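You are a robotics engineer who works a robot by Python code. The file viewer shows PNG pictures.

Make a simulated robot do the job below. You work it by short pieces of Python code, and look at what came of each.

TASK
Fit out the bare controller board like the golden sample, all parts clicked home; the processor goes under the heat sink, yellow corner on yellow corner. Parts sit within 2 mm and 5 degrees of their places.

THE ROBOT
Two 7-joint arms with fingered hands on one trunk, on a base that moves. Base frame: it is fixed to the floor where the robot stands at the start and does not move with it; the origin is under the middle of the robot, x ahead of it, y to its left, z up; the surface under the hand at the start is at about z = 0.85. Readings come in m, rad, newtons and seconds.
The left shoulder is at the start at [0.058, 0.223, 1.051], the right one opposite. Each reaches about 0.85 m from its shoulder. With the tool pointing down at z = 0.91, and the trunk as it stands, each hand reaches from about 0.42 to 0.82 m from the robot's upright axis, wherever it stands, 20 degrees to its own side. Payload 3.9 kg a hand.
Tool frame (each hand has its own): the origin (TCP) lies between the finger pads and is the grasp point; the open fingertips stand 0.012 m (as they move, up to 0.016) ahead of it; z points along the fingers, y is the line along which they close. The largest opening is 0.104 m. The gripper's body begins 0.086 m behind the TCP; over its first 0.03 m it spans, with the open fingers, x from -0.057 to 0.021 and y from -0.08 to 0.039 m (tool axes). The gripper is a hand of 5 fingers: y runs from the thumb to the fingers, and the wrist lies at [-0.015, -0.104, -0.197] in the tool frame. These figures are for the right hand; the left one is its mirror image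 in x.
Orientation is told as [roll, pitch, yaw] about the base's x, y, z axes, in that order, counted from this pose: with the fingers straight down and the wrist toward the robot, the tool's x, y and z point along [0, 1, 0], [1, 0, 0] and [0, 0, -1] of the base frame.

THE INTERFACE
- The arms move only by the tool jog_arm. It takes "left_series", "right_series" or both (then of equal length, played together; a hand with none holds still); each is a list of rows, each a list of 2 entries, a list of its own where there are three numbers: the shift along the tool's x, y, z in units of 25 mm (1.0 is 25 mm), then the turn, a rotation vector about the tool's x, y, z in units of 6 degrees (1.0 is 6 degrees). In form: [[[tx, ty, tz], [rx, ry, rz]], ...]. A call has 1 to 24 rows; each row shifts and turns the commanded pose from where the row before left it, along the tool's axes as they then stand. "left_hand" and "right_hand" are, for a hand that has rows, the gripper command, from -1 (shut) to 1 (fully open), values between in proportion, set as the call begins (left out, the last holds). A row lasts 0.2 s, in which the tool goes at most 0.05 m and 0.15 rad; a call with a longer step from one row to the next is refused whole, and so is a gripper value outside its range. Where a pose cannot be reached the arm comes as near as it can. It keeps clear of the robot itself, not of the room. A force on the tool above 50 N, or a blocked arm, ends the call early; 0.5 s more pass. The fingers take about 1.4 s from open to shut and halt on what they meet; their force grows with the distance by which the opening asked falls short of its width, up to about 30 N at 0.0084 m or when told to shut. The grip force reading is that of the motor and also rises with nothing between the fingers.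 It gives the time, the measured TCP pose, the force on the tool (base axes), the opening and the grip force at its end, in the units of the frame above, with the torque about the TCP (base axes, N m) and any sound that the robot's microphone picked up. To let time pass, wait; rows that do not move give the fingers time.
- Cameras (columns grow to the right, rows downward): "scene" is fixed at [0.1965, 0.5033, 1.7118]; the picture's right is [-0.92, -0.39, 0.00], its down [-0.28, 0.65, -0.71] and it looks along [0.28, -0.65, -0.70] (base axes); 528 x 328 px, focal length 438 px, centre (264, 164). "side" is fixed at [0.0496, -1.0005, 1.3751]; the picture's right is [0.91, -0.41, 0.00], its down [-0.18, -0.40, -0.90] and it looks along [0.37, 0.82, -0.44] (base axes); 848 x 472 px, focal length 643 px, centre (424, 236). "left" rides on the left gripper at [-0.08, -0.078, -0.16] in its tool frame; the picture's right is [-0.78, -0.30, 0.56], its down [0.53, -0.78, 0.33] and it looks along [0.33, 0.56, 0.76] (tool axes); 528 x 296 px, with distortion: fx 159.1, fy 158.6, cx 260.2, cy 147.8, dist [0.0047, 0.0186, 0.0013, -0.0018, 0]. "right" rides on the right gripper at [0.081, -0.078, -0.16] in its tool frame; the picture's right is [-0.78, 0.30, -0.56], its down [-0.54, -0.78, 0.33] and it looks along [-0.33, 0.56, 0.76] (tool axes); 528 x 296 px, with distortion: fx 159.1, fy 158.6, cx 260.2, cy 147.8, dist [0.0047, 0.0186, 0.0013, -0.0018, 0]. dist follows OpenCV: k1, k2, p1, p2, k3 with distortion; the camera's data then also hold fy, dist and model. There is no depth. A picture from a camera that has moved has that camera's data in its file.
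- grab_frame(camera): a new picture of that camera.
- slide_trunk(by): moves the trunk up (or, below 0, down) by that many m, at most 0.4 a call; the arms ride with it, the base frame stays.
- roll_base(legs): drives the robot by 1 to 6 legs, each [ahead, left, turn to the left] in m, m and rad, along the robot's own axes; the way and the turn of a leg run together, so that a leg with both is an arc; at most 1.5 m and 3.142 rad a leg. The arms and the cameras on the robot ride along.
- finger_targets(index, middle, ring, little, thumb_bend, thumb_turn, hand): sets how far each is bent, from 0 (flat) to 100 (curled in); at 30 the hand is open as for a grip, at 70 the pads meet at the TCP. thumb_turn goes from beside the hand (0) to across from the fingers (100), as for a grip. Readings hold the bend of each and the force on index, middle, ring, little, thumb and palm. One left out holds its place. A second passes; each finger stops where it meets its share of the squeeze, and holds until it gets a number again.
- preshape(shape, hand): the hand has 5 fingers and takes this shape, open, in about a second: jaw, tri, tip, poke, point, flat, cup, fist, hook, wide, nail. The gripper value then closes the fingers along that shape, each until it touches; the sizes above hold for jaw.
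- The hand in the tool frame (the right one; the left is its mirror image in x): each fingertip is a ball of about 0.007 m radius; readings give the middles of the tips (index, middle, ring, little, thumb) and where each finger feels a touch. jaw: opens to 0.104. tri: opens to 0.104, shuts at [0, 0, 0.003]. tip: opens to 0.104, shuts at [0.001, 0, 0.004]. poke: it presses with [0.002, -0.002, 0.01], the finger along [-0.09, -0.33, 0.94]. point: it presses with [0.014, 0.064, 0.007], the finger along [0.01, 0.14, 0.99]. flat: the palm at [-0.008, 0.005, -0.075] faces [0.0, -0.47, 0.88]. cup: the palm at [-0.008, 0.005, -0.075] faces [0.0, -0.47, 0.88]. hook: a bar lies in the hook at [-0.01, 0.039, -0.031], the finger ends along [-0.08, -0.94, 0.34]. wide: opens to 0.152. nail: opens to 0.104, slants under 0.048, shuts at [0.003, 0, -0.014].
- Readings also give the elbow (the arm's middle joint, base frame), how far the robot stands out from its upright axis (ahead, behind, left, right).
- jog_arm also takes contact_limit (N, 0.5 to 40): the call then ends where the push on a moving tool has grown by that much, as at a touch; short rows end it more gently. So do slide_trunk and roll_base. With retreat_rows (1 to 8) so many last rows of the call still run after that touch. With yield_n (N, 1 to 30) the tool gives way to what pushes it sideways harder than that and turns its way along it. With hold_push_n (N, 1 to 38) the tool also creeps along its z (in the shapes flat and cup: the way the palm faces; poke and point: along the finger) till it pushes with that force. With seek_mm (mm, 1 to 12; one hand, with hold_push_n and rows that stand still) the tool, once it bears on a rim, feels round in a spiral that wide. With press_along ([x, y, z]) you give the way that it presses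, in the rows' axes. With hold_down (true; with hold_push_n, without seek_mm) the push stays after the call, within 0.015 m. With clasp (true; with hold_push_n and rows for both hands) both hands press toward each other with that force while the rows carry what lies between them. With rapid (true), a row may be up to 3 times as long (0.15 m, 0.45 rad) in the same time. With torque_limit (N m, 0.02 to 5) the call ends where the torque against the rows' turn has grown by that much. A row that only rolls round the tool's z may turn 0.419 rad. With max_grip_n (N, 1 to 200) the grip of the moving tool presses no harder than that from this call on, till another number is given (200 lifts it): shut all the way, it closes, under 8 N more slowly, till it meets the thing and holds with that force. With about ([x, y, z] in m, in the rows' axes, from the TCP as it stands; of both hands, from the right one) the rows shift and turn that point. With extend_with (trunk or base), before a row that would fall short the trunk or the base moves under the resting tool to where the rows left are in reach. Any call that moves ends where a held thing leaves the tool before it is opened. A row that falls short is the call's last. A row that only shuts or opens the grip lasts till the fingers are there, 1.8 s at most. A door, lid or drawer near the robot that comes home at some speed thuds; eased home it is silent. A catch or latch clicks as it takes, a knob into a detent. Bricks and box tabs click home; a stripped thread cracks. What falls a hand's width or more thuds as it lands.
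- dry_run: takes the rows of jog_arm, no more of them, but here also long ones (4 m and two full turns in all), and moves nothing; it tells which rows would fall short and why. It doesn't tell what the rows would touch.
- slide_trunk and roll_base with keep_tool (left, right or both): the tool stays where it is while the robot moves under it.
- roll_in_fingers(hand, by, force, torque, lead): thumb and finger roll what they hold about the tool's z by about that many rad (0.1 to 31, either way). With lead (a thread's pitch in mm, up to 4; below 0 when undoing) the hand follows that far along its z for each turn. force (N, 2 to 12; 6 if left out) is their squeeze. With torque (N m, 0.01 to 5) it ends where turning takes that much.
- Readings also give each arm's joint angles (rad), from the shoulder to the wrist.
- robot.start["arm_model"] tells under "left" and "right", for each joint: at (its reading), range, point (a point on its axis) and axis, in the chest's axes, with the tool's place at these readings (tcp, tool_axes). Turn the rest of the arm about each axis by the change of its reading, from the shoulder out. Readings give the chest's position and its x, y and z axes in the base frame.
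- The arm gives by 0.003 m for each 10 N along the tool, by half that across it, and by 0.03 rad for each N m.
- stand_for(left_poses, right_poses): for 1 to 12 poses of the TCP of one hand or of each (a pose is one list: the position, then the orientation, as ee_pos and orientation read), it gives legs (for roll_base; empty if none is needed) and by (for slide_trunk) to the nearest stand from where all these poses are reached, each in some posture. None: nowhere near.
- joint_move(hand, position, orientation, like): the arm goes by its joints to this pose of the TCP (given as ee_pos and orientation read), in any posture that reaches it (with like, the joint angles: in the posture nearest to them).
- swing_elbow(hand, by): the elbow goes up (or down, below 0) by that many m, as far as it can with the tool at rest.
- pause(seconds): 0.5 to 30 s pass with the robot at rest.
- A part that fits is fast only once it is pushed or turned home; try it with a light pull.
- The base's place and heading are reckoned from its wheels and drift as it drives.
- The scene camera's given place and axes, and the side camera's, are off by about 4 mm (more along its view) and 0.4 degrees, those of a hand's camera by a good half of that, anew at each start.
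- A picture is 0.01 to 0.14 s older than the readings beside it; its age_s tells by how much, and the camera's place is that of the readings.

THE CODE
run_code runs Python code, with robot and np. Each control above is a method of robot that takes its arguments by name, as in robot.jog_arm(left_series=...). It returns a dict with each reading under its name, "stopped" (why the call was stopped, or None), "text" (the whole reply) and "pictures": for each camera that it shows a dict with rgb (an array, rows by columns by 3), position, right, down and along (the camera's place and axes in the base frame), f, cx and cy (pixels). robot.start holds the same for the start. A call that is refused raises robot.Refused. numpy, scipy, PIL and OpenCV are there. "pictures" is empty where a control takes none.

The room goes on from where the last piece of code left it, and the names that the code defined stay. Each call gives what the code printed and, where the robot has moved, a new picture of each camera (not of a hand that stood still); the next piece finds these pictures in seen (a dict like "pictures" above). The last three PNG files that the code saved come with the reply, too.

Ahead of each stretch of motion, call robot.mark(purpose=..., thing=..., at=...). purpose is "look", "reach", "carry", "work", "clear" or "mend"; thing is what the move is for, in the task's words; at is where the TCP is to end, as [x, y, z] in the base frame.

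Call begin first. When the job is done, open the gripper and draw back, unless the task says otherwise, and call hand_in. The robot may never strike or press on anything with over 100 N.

Request:
begin()

```text
The code runs in /workdir/runs/start0.
t: 0.0
left_ee_pos: [0.5321, 0.019, 1.1925]
left_orientation: [0.002, 0.002, 0.001]
left_contact_force: [0.4, -0.9, 0.2]
left_moment: [-0.01, 0.01, 0.03]
left_gripper_width: 0.1039
left_gripper_force: 0.0
left_shape: jaw
left_bend: [30.0, 30.0, 30.0, 30.0, 30.0, 97.0]
left_finger forces: [0.0, 0.1, 0.1, 0.0, 0.0, 0.0]
left_fingertips: [[-0.006, 0.058, 0.0022], [0.011, 0.0586, 0.0034], [0.0279, 0.0602, -0.0002], [0.0431, 0.057, -0.019], [-0.0004, -0.059, 0.0025]]
left_joint angles: [2.283, 0.208, -1.232, 1.253, -1.77, 1.838, -2.14]
left_elbow: [0.3319, 0.2726, 1.2263]
right_ee_pos: [0.3851, -0.3252, 1.1569]
right_orientation: [0.002, 0.002, 0.001]
right_contact_force: [-0.9, 0.2, 0.4]
right_moment: [0.01, 0.01, 0.02]
right_gripper_width: 0.1036
right_gripper_force: 0.0
right_shape: jaw
right_bend: [30.0, 30.0, 30.0, 30.0, 30.0, 97.0]
right_finger forces: [0.0, 0.0, 0.0, 0.0, 0.0, 0.1]
right_fingertips: [[0.006, 0.0577, 0.003], [-0.0116, 0.0588, 0.0044], [-0.0273, 0.0593, 0.0003], [-0.0425, 0.0569, -0.0192], [0.0006, -0.0585, 0.0019]]
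right_joint angles: [0.38, 2.218, 0.433, 1.922, 2.101, -1.307, 0.559]
right_elbow: [0.0309, -0.4798, 1.2546]
trunk travel left (down, up): [-0.175, 0.216]
robot x, y, heading: [0.0023, 0.0012, -0.002]
stands out: [0.607, 0.424, 0.347, 0.561]
chest position: [0.0196, -0.0006, 1.0572]
chest axes: [[0.9859, 0.0002, -0.1676], [0.0, 1.0, 0.0015], [0.1676, -0.0014, 0.9859]]
at 0 s; pictures: scene, right, left, side
```

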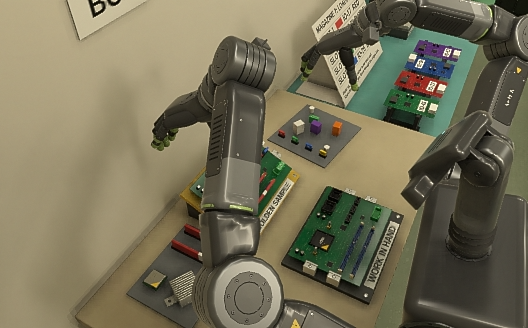

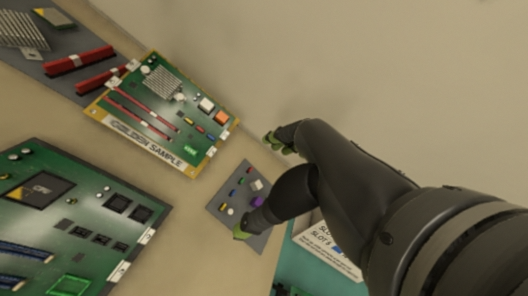

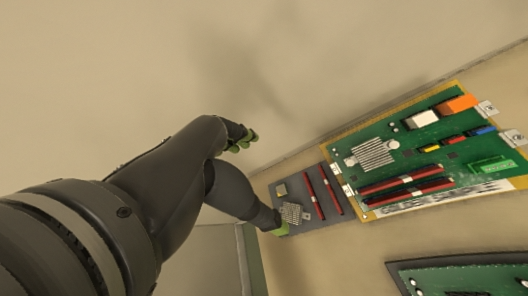

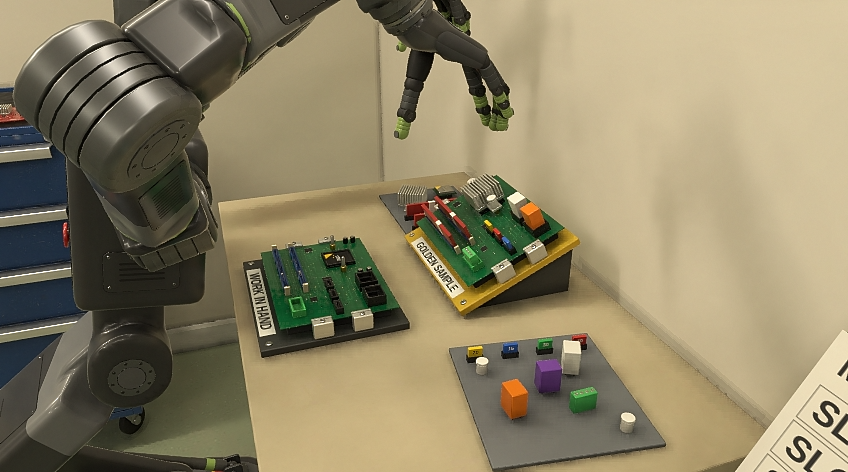

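```python
from PIL import Image
import cv2, os
print(os.getcwd())
print(robot.start.keys())
P=robot.start['pictures']
for k,v in P.items():
    print(k,{a:(b if a!='rgb' else b.shape) for a,b in v.items()})
def crop(img,box,s,name):
    im=Image.fromarray(img).crop(box)
    im=im.resize((im.width*s,im.height*s),Image.LANCZOS); im.save(name)
crop(P['side']['rgb'],(230,160,600,370),4,'a.png')
crop(P['side']['rgb'],(430,310,690,472),5,'b.png')
crop(P['scene']['rgb'],(110,90,420,328),4,'c.png')
print(robot.start['arm_model'])
```

```text
/workdir/runs/start0
dict_keys(['stopped', 'text', 't', 'left_ee_pos', 'left_orientation', 'left_contact_force', 'left_moment', 'left_gripper_width', 'left_gripper_force', 'left_shape', 'left_bend', 'left_finger forces', 'left_fingertips', 'left_joint angles', 'left_elbow', 'right_ee_pos', 'right_orientation', 'right_contact_force', 'right_moment', 'right_gripper_width', 'right_gripper_force', 'right_shape', 'right_bend', 'right_finger forces', 'right_fingertips', 'right_joint angles', 'right_elbow', 'trunk travel left (down, up)', 'robot x, y, heading', 'stands out', 'chest position', 'chest axes', 'pictures', 'arm_model'])
scene {'position': array([0.1965, 0.5033, 1.7118]), 'right': array([-0.9189, -0.3945,  0.    ]), 'down': array([-0.2773,  0.6459, -0.7112]), 'along': array([ 0.2806, -0.6535, -0.703 ]), 'f': 438.1, 'cx': 264.0, 'cy': 164.0, 'age_s': 0.06, 'rgb': (328, 528, 3)}
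right {'position': array([ 0.3082, -0.2442,  1.3165]), 'right': array([ 0.2979, -0.7763,  0.5555]), 'down': array([-0.777 , -0.5352, -0.3314]), 'along': array([ 0.5547, -0.3329, -0.7626]), 'f': 159.1, 'cx': 260.2, 'cy': 147.8, 'fy': 158.6, 'dist': array([ 0.0047,  0.0186,  0.0013, -0.0018,  0.    ]), 'model': 'radial', 'age_s': 0.023, 'rgb': (296, 528, 3)}
left {'position': array([ 0.4535, -0.0612,  1.3518]), 'right': array([-0.2963, -0.7762, -0.5565]), 'down': array([-0.7774,  0.5345, -0.3316]), 'along': array([ 0.5549,  0.3342, -0.7618]), 'f': 159.1, 'cx': 260.2, 'cy': 147.8, 'fy': 158.6, 'dist': array([ 0.0047,  0.0186,  0.0013, -0.0018,  0.    ]), 'model': 'radial', 'age_s': 0.05, 'rgb': (296, 528, 3)}
side {'position': array([ 0.0496, -1.0005,  1.3751]), 'right': array([ 0.9103, -0.4138,  0.    ]), 'down': array([-0.1811, -0.3984, -0.8992]), 'along': array([ 0.3721,  0.8186, -0.4376]), 'f': 643.2, 'cx': 424.0, 'cy': 236.0, 'age_s': 0.1, 'rgb': (472, 848, 3)}
{'left': {'at': [2.28359, 0.20822, -1.2329, 1.25262, -1.76889, 1.83766, -2.1403], 'range': [[-1.15192, 2.96706], [-0.40143, 2.56563], [-2.56563, 2.56563], [0.03491, 2.51327], [-2.86234, 2.86234], [-2.00713, 2.00713], [-3.00197, 3.00197]], 'point': [[0.0388, 0.1551, 0.0003], [0.0388, 0.2246, 0.0002], [0.1115, 0.245, 0.0631], [0.2797, 0.2741, 0.2175], [0.3101, 0.2053, 0.2816], [0.3441, 0.0384, 0.3969], [0.384, 0.0384, 0.3591]], 'axis': [[-0.0002, -1.0, 0.0014], [-0.6548, 0.0012, 0.7558], [-0.7395, -0.2075, -0.6404], [0.6695, -0.3254, -0.6677], [-0.1649, 0.8114, -0.5608], [0.5783, 0.5401, 0.6114], [-0.7272, 0.0015, 0.6865]], 'slides': [False, False, False, False, False, False, False], 'tcp': [0.4801, 0.0231, 0.22], 'tool_axes': [[0.0004, 1.0, -0.0018], [0.9859, -0.0001, 0.1676], [0.1676, -0.0019, -0.9859]]}, 'right':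 {'at': [0.38048, 2.21884, 0.43337, 1.92091, 2.10103, -1.30795, 0.55798], 'range': [[-1.15192, 2.96706], [-0.40143, 2.56563], [-2.56563, 2.56563], [0.03491, 2.51327], [-2.86234, 2.86234], [-2.00713, 2.00713], [-3.00197, 3.00197]], 'point': [[0.0387, -0.152, 0.0007], [0.0387, -0.2215, 0.0008], [0.0166, -0.2998, 0.056], [-0.0206, -0.4774, 0.1976], [0.0528, -0.441, 0.2529], [0.2073, -0.3357, 0.3385], [0.2473, -0.3358, 0.3008]], 'axis': [[-0.0002, -1.0, 0.0014], [-0.9281, -0.0003, -0.3723], [-0.2249, -0.7964, 0.5613], [-0.659, 0.5487, 0.5145], [0.7513, 0.512, 0.4164], [0.3634, -0.8476, 0.3866], [0.7271, -0.0013, -0.6865]], 'slides': [False, False, False, False, False, False, False], 'tcp': [0.3433, -0.3211, 0.1616], 'tool_axes': [[0.0001, 1.0, -0.0018], [0.9859, 0.0002, 0.1676], [0.1676, -0.0018, -0.9859]]}}
at 0 s; pictures: a.png, b.png, c.png
```

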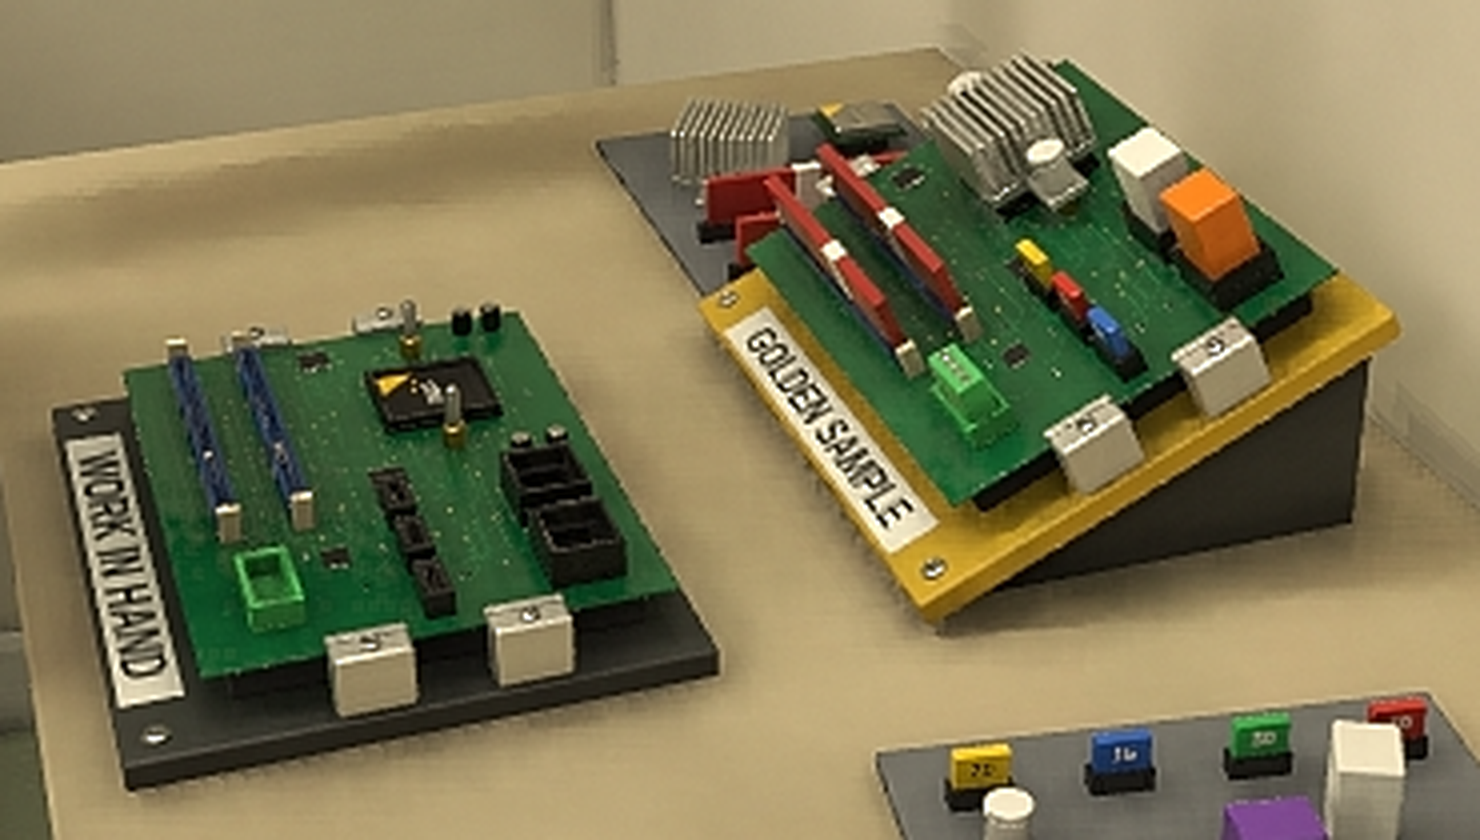

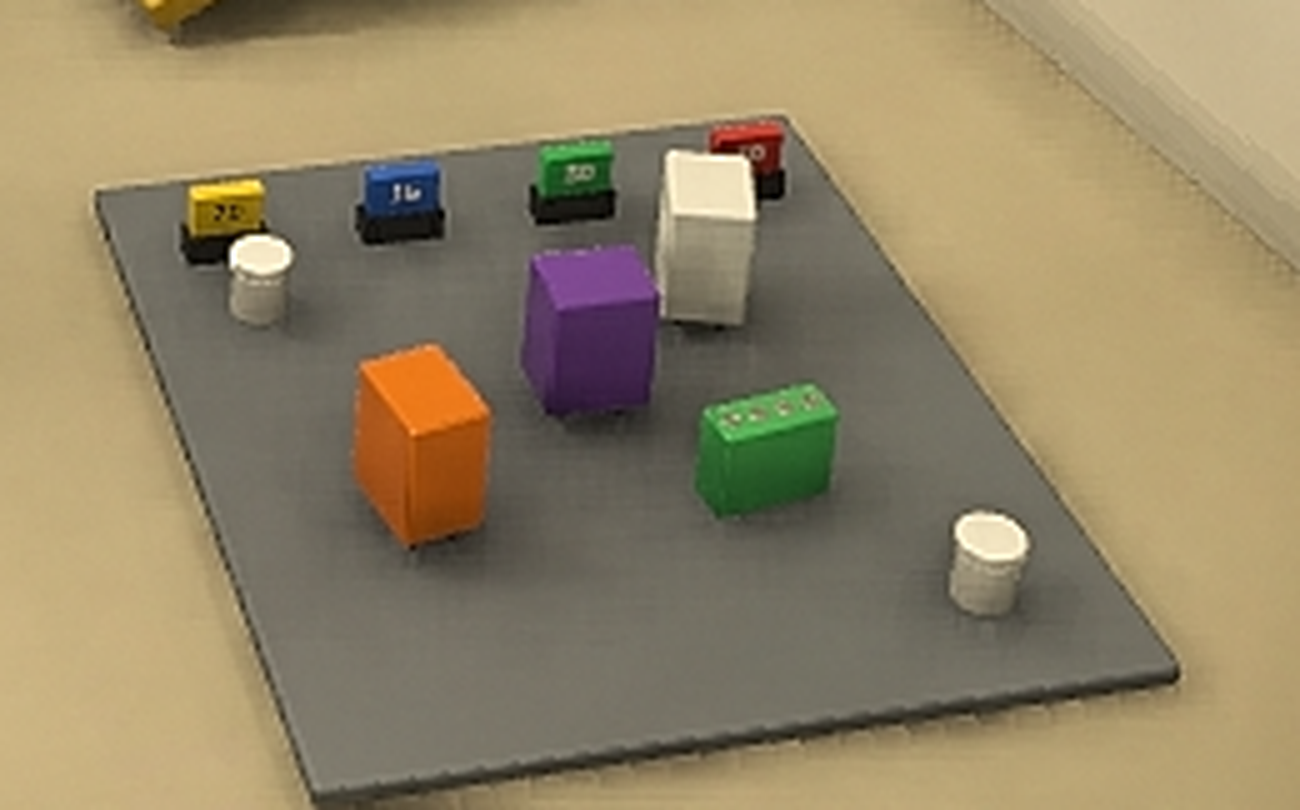

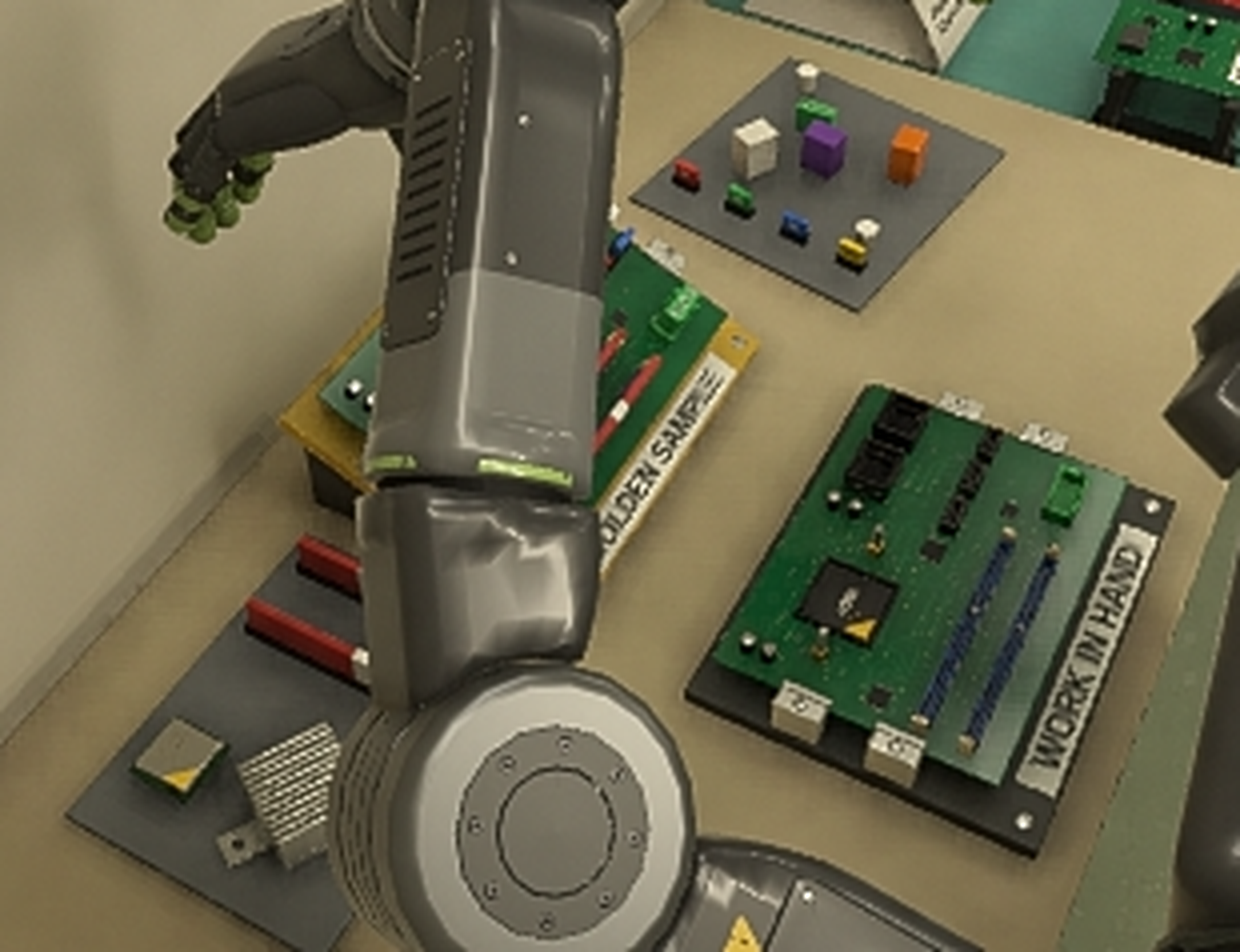

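```python
crop(P['right']['rgb'],(0,0,300,296),4,'a.png')
crop(P['left']['rgb'],(250,60,528,296),5,'b.png')
crop(P['side']['rgb'],(380,160,590,320),7,'c.png')
```

```text
at 0 s; pictures: a.png, b.png, c.png
```

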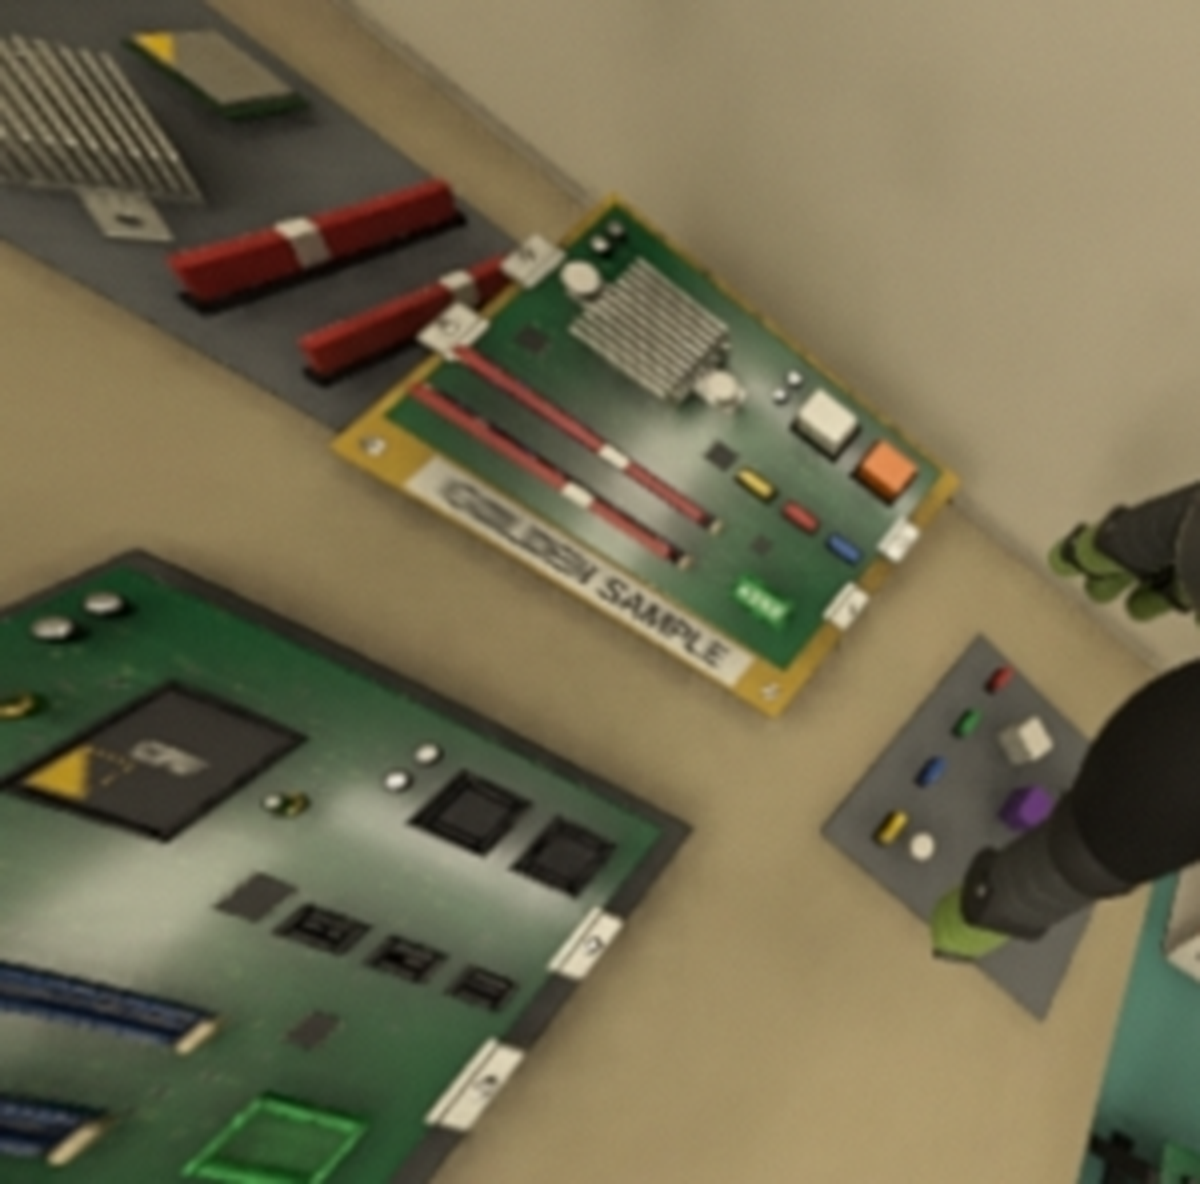

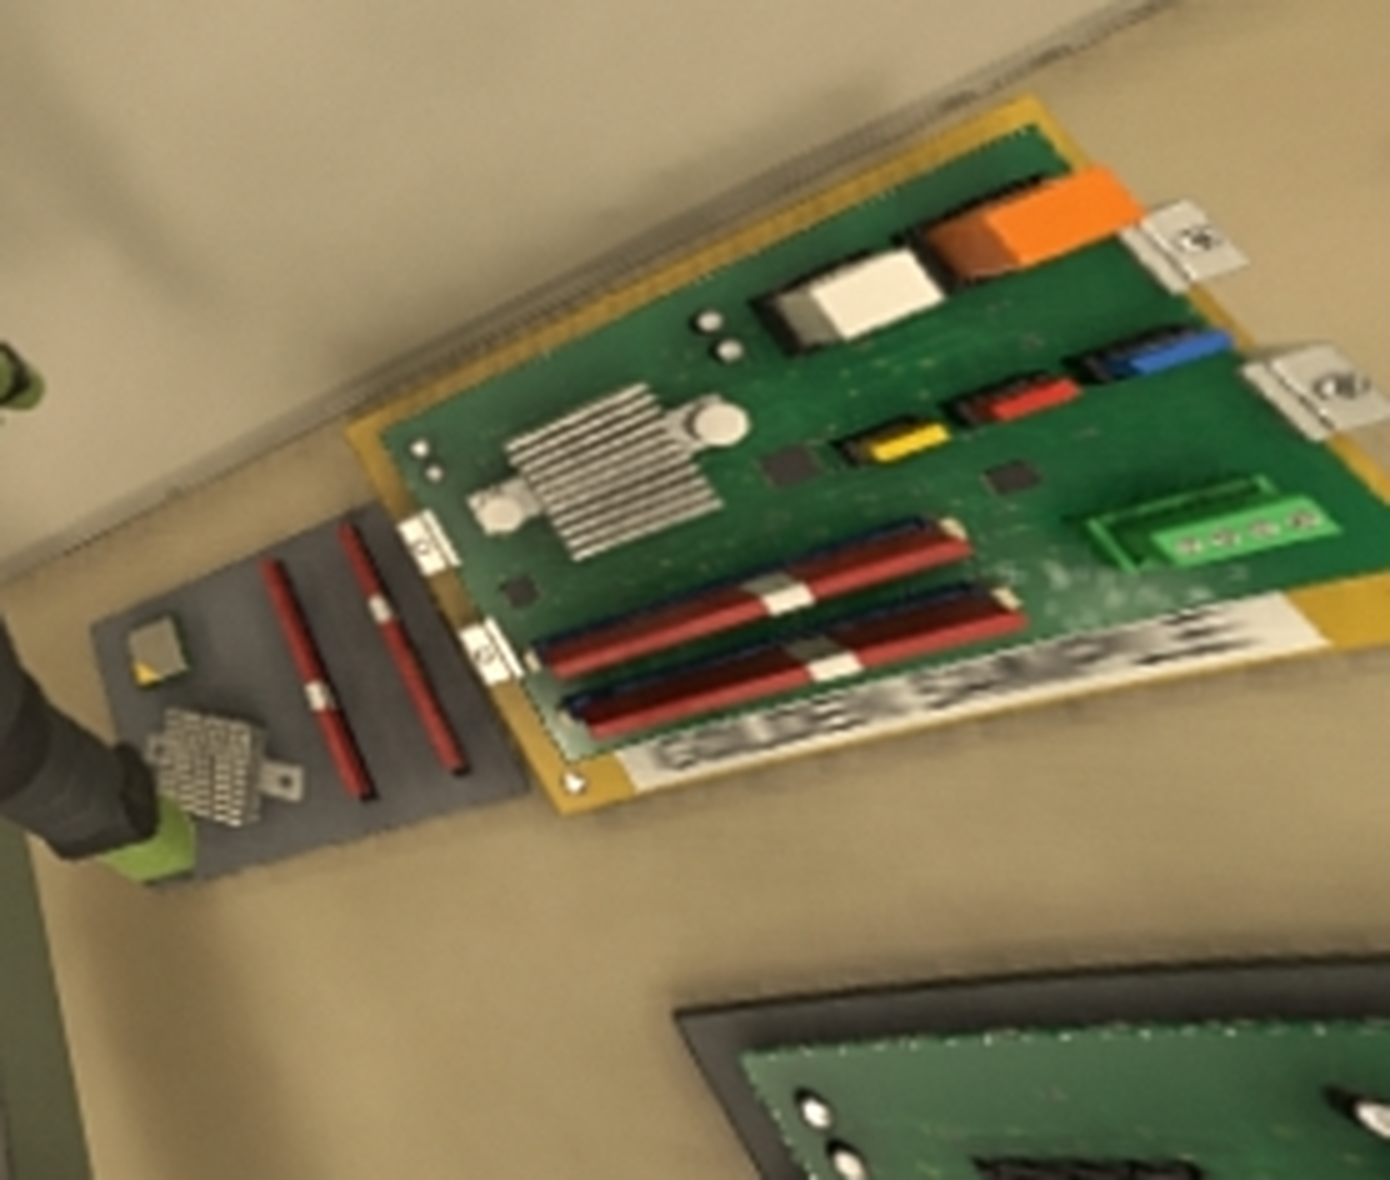

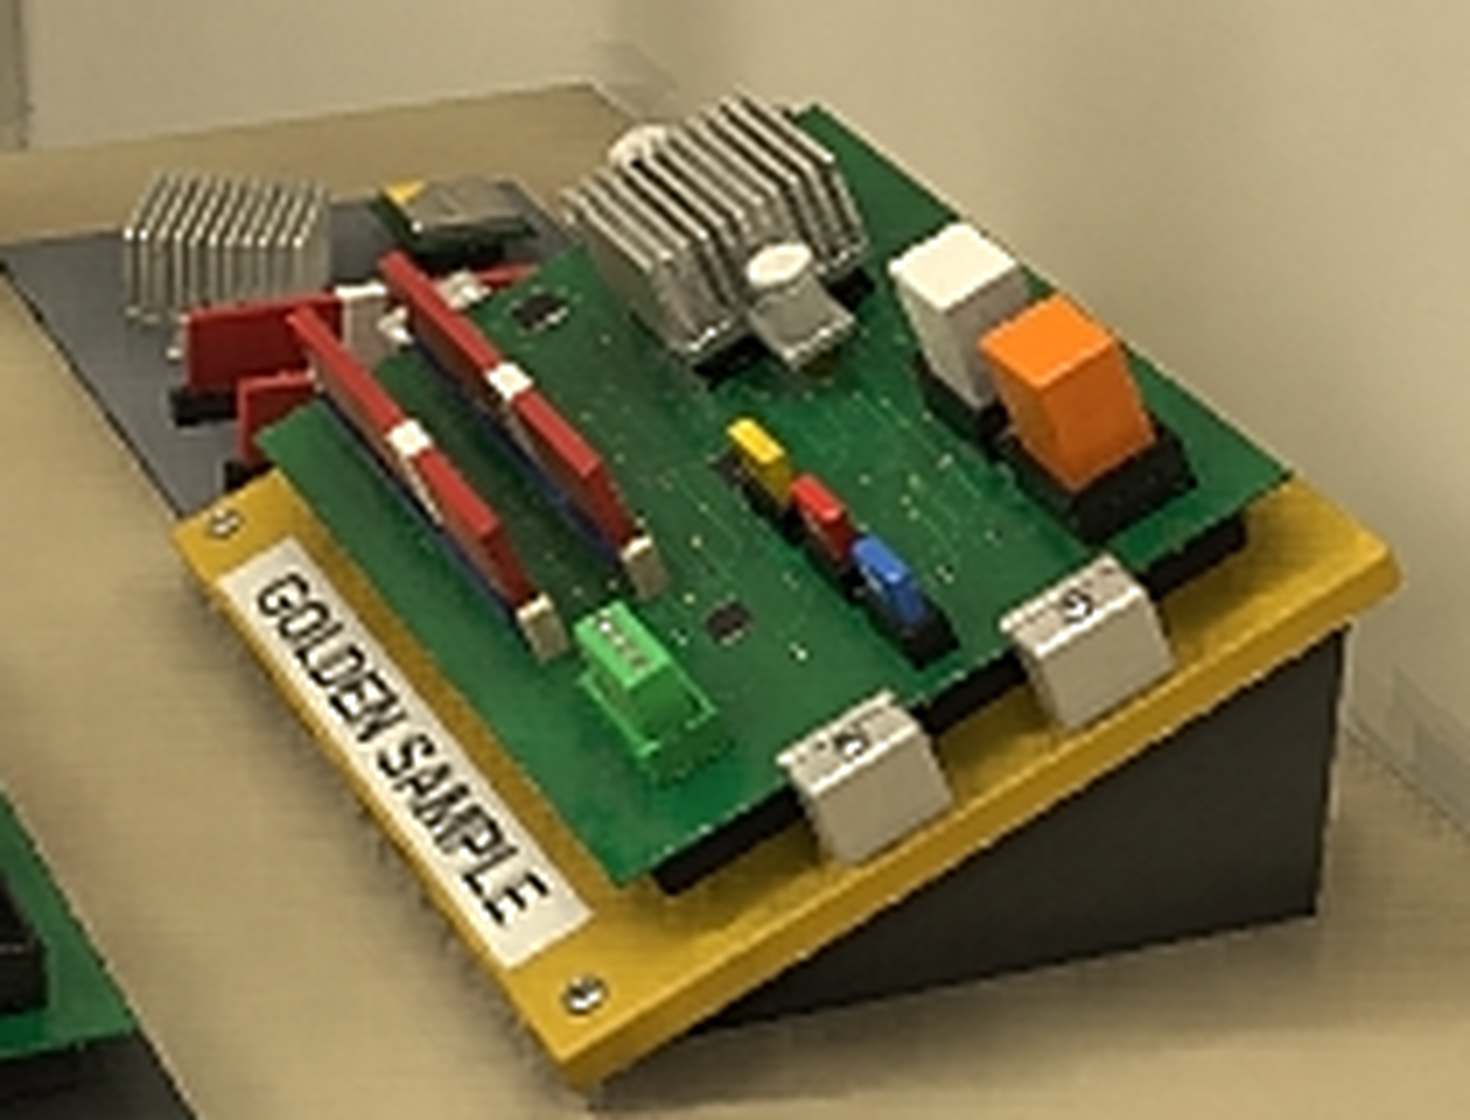

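```python
from scipy.spatial.transform import Rotation as Rot
from scipy.optimize import least_squares
from PIL import ImageDraw
np.set_printoptions(precision=4,suppress=True,linewidth=150)
def camR(c):
    R=np.array([c['right'],c['down'],c['along']],float)
    U,_,V=np.linalg.svd(R); return U@V
def camK(c):
    return np.array([[c['f'],0,c['cx']],[0,c.get('fy',c['f']),c['cy']],[0,0,1.]]), np.array(c.get('dist',np.zeros(5)),float)
def proj(c,X):
    X=np.asarray(X,float); sh=X.shape[:-1]
    Y=(X.reshape(-1,3)-c['position'])@camR(c).T
    K,d=camK(c)
    x=Y[:,0]/Y[:,2]; y=Y[:,1]/Y[:,2]; r2=x*x+y*y
    rad=1+d[0]*r2+d[1]*r2**2+d[4]*r2**3
    xd=x*rad+2*d[2]*x*y+d[3]*(r2+2*x*x); yd=y*rad+d[2]*(r2+2*y*y)+2*d[3]*x*y
    uv=np.stack([K[0,0]*xd+K[0,2],K[1,1]*yd+K[1,2]],1)
    uv[Y[:,2]<=0]=-1e4
    return uv.reshape(sh+(2,))
def ray(c,uv):
    K,d=camK(c)
    p=cv2.undistortPointsIter(np.array(uv,float).reshape(1,1,2),K,d,None,None,(3,100,1e-9)).ravel()
    v=camR(c).T@np.array([p[0],p[1],1.]); return v/np.linalg.norm(v)
def onz(c,uv,z):
    v=ray(c,uv); return c['position']+v*(z-c['position'][2])/v[2]
def tri(*obs):
    A=np.zeros((3,3)); b=np.zeros(3)
    for c,uv in obs:
        v=ray(c,uv); M=np.eye(3)-np.outer(v,v); A+=M; b+=M@c['position']
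    X=np.linalg.solve(A,b)
    return X,[np.round(proj(c,X)-np.array(uv),1) for c,uv in obs]
def ortho(c,x0,x1,y0,y1,z,res=0.00025,grid=0.01,name=None):
    # picture: up = +x, left = +y
    xs=np.arange(x1,x0,-res); ys=np.arange(y1,y0,-res)
    XX,YY=np.meshgrid(xs,ys,indexing='ij')
    uv=proj(c,np.stack([XX,YY,np.full_like(XX,z)],-1)).astype(np.float32)
    im=cv2.remap(c['rgb'],uv[...,0]-OFF,uv[...,1]-OFF,cv2.INTER_CUBIC)
    im=Image.fromarray(im)
    if grid:
        d=ImageDraw.Draw(im,'RGBA')
        for x in np.arange(np.ceil(x0/grid)*grid,x1,grid):
            r=(x1-x)/res; d.line([(0,r),(im.width,r)],fill=(255,255,255,50)); d.text((2,r-10),'%.3f'%x,fill=(255,255,0,255))
        for y in np.arange(np.ceil(y0/grid)*grid,y1,grid):
            r=(y1-y)/res; d.line([(r,0),(r,im.height)],fill=(255,255,255,50)); d.text((r+2,2),'%.3f'%y,fill=(0,255,255,255))
    if name: im.save(name)
    return im
OFF=0.5
# coordinates: continuous, pixel (0,0) covers 0..1
S,C,Rr,L=P['side'],P['scene'],P['right'],P['left']
def s_(u,v): return (230+u/4,160+v/4)
def c_(u,v): return (110+u/4,90+v/4)
def r_(u,v): return (u/4,v/4)
def l_(u,v): return (250+u/5,60+v/5)
def b_(u,v): return (430+u/5,310+v/5)
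print('screw near right',tri((S,s_(155,735)),(C,c_(1152,506))))
print('screw near left',tri((S,s_(83,413)),(C,c_(1023,821))))
print('base far right',tri((S,s_(718,652)),(Rr,r_(692,828))))
print('base far left',tri((C,c_(686,692)),(Rr,r_(135,548)),(L,l_(675,1013))))
print('stud R top',tri((S,s_(452,388)),(C,c_(878,529)),(Rr,r_(272,802))))
print('tray c1',tri((S,b_(96,191)),(C,c_(858,309)),(Rr,r_(822,830))))
print('tray c2',tri((S,b_(785,115)),(C,c_(631,200)),(Rr,r_(980,634))))
print('tray c3',tri((S,b_(315,797)),(C,c_(1005,152)),(Rr,r_(1043,1020))))
print('cap1',tri((S,b_(261,255)),(C,c_(867,228)),(Rr,r_(921,846))))
print('cap2',tri((S,b_(990,537)),(C,c_(806,70))))
print('white',tri((S,b_(709,185)),(C,c_(756,132)),(Rr,r_(1032,738))))
print('orange',tri((S,b_(424,388)),(C,c_(911,138))))
print('cpu',tri((C,c_(180,755)),(Rr,r_(215,65)),(L,l_(157,650))))
```

```text
screw near right (array([ 0.1585, -0.2515,  0.8577]), [array([ 1.1, -0.3]), array([0.6, 0.3])])
screw near left (array([ 0.1803, -0.01  ,  0.8591]), [array([ 0.8, -0.2]), array([0.6, 0.3])])
base far right (array([ 0.35  , -0.2867,  0.8595]), [array([-0.8,  0.1]), array([ 0.4, -0.4])])
base far left (array([ 0.3757, -0.0176,  0.8541]), [array([ 0.5, -0.3]), array([3.1, 0.1]), array([-1.2,  0.9])])
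stud R top (array([ 0.3025, -0.1348,  0.9023]), [array([-0.6,  0.9]), array([ 1.1, -0.4]), array([ 0.6, -2.4])])
tray c1 (array([ 0.3801, -0.3566,  0.8504]), [array([-0. ,  1.4]), array([ 0.8, -1. ]), array([-0.9, -1.2])])
tray c2 (array([ 0.5734, -0.4043,  0.8484]), [array([-0.9,  2.4]), array([ 0.2, -1.8]), array([-1. , -0.8])])
tray c3 (array([ 0.3275, -0.5684,  0.8488]), [array([0.4, 1.2]), array([ 1.3, -1.4]), array([-1.5, -1.7])])
cap1 (array([ 0.3949, -0.4205,  0.8681]), [array([-0.2,  1.5]), array([ 1. , -1.1]), array([-0.8, -1.4])])
cap2 (array([ 0.4976, -0.577 ,  0.8656]), [array([-0.8,  0.5]), array([-0.2, -0.3])])
white (array([ 0.4978, -0.4661,  0.8888]), [array([-0.7,  1.8]), array([ 0.7, -1. ]), array([-0.6, -1.1])])
orange (array([ 0.392 , -0.501 ,  0.8879]), [array([-0.7,  0.4]), array([-0.2, -0.2])])
cpu (array([0.6126, 0.1363, 0.8685]), [array([-0.6, -0.6]), array([2.1, 1.3]), array([-0.3,  1. ])])
at 0 s; pictures: none, as the robot has not moved
```

```python
import time
g=robot.grab_frame(camera='side'); print(g.keys()); print(g['text'])
g2=robot.grab_frame(camera='side')
a=g['pictures']['side']['rgb'].astype(float); b=g2['pictures']['side']['rgb'].astype(float)
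print(np.abs(a-b).mean(), np.abs(a-S['rgb']).mean())
ortho(S,0.1,0.8,-0.75,0.35,0.85,res=0.0008,grid=0.05,name='a.png')
ortho(C,0.1,0.8,-0.75,0.35,0.85,res=0.0008,grid=0.05,name='b.png')
ortho(L,0.42,0.72,-0.1,0.25,0.87,res=0.0003,grid=0.02,name='c.png')
print([m for m in dir(robot) if not m.startswith('_')])
```

```text
dict_keys(['stopped', 'text', 'taken', 'pictures'])
taken
0.8338554991472125 1.274552619656753
['Refused', 'start']
at 0 s; pictures: a.png, b.png, c.png
```

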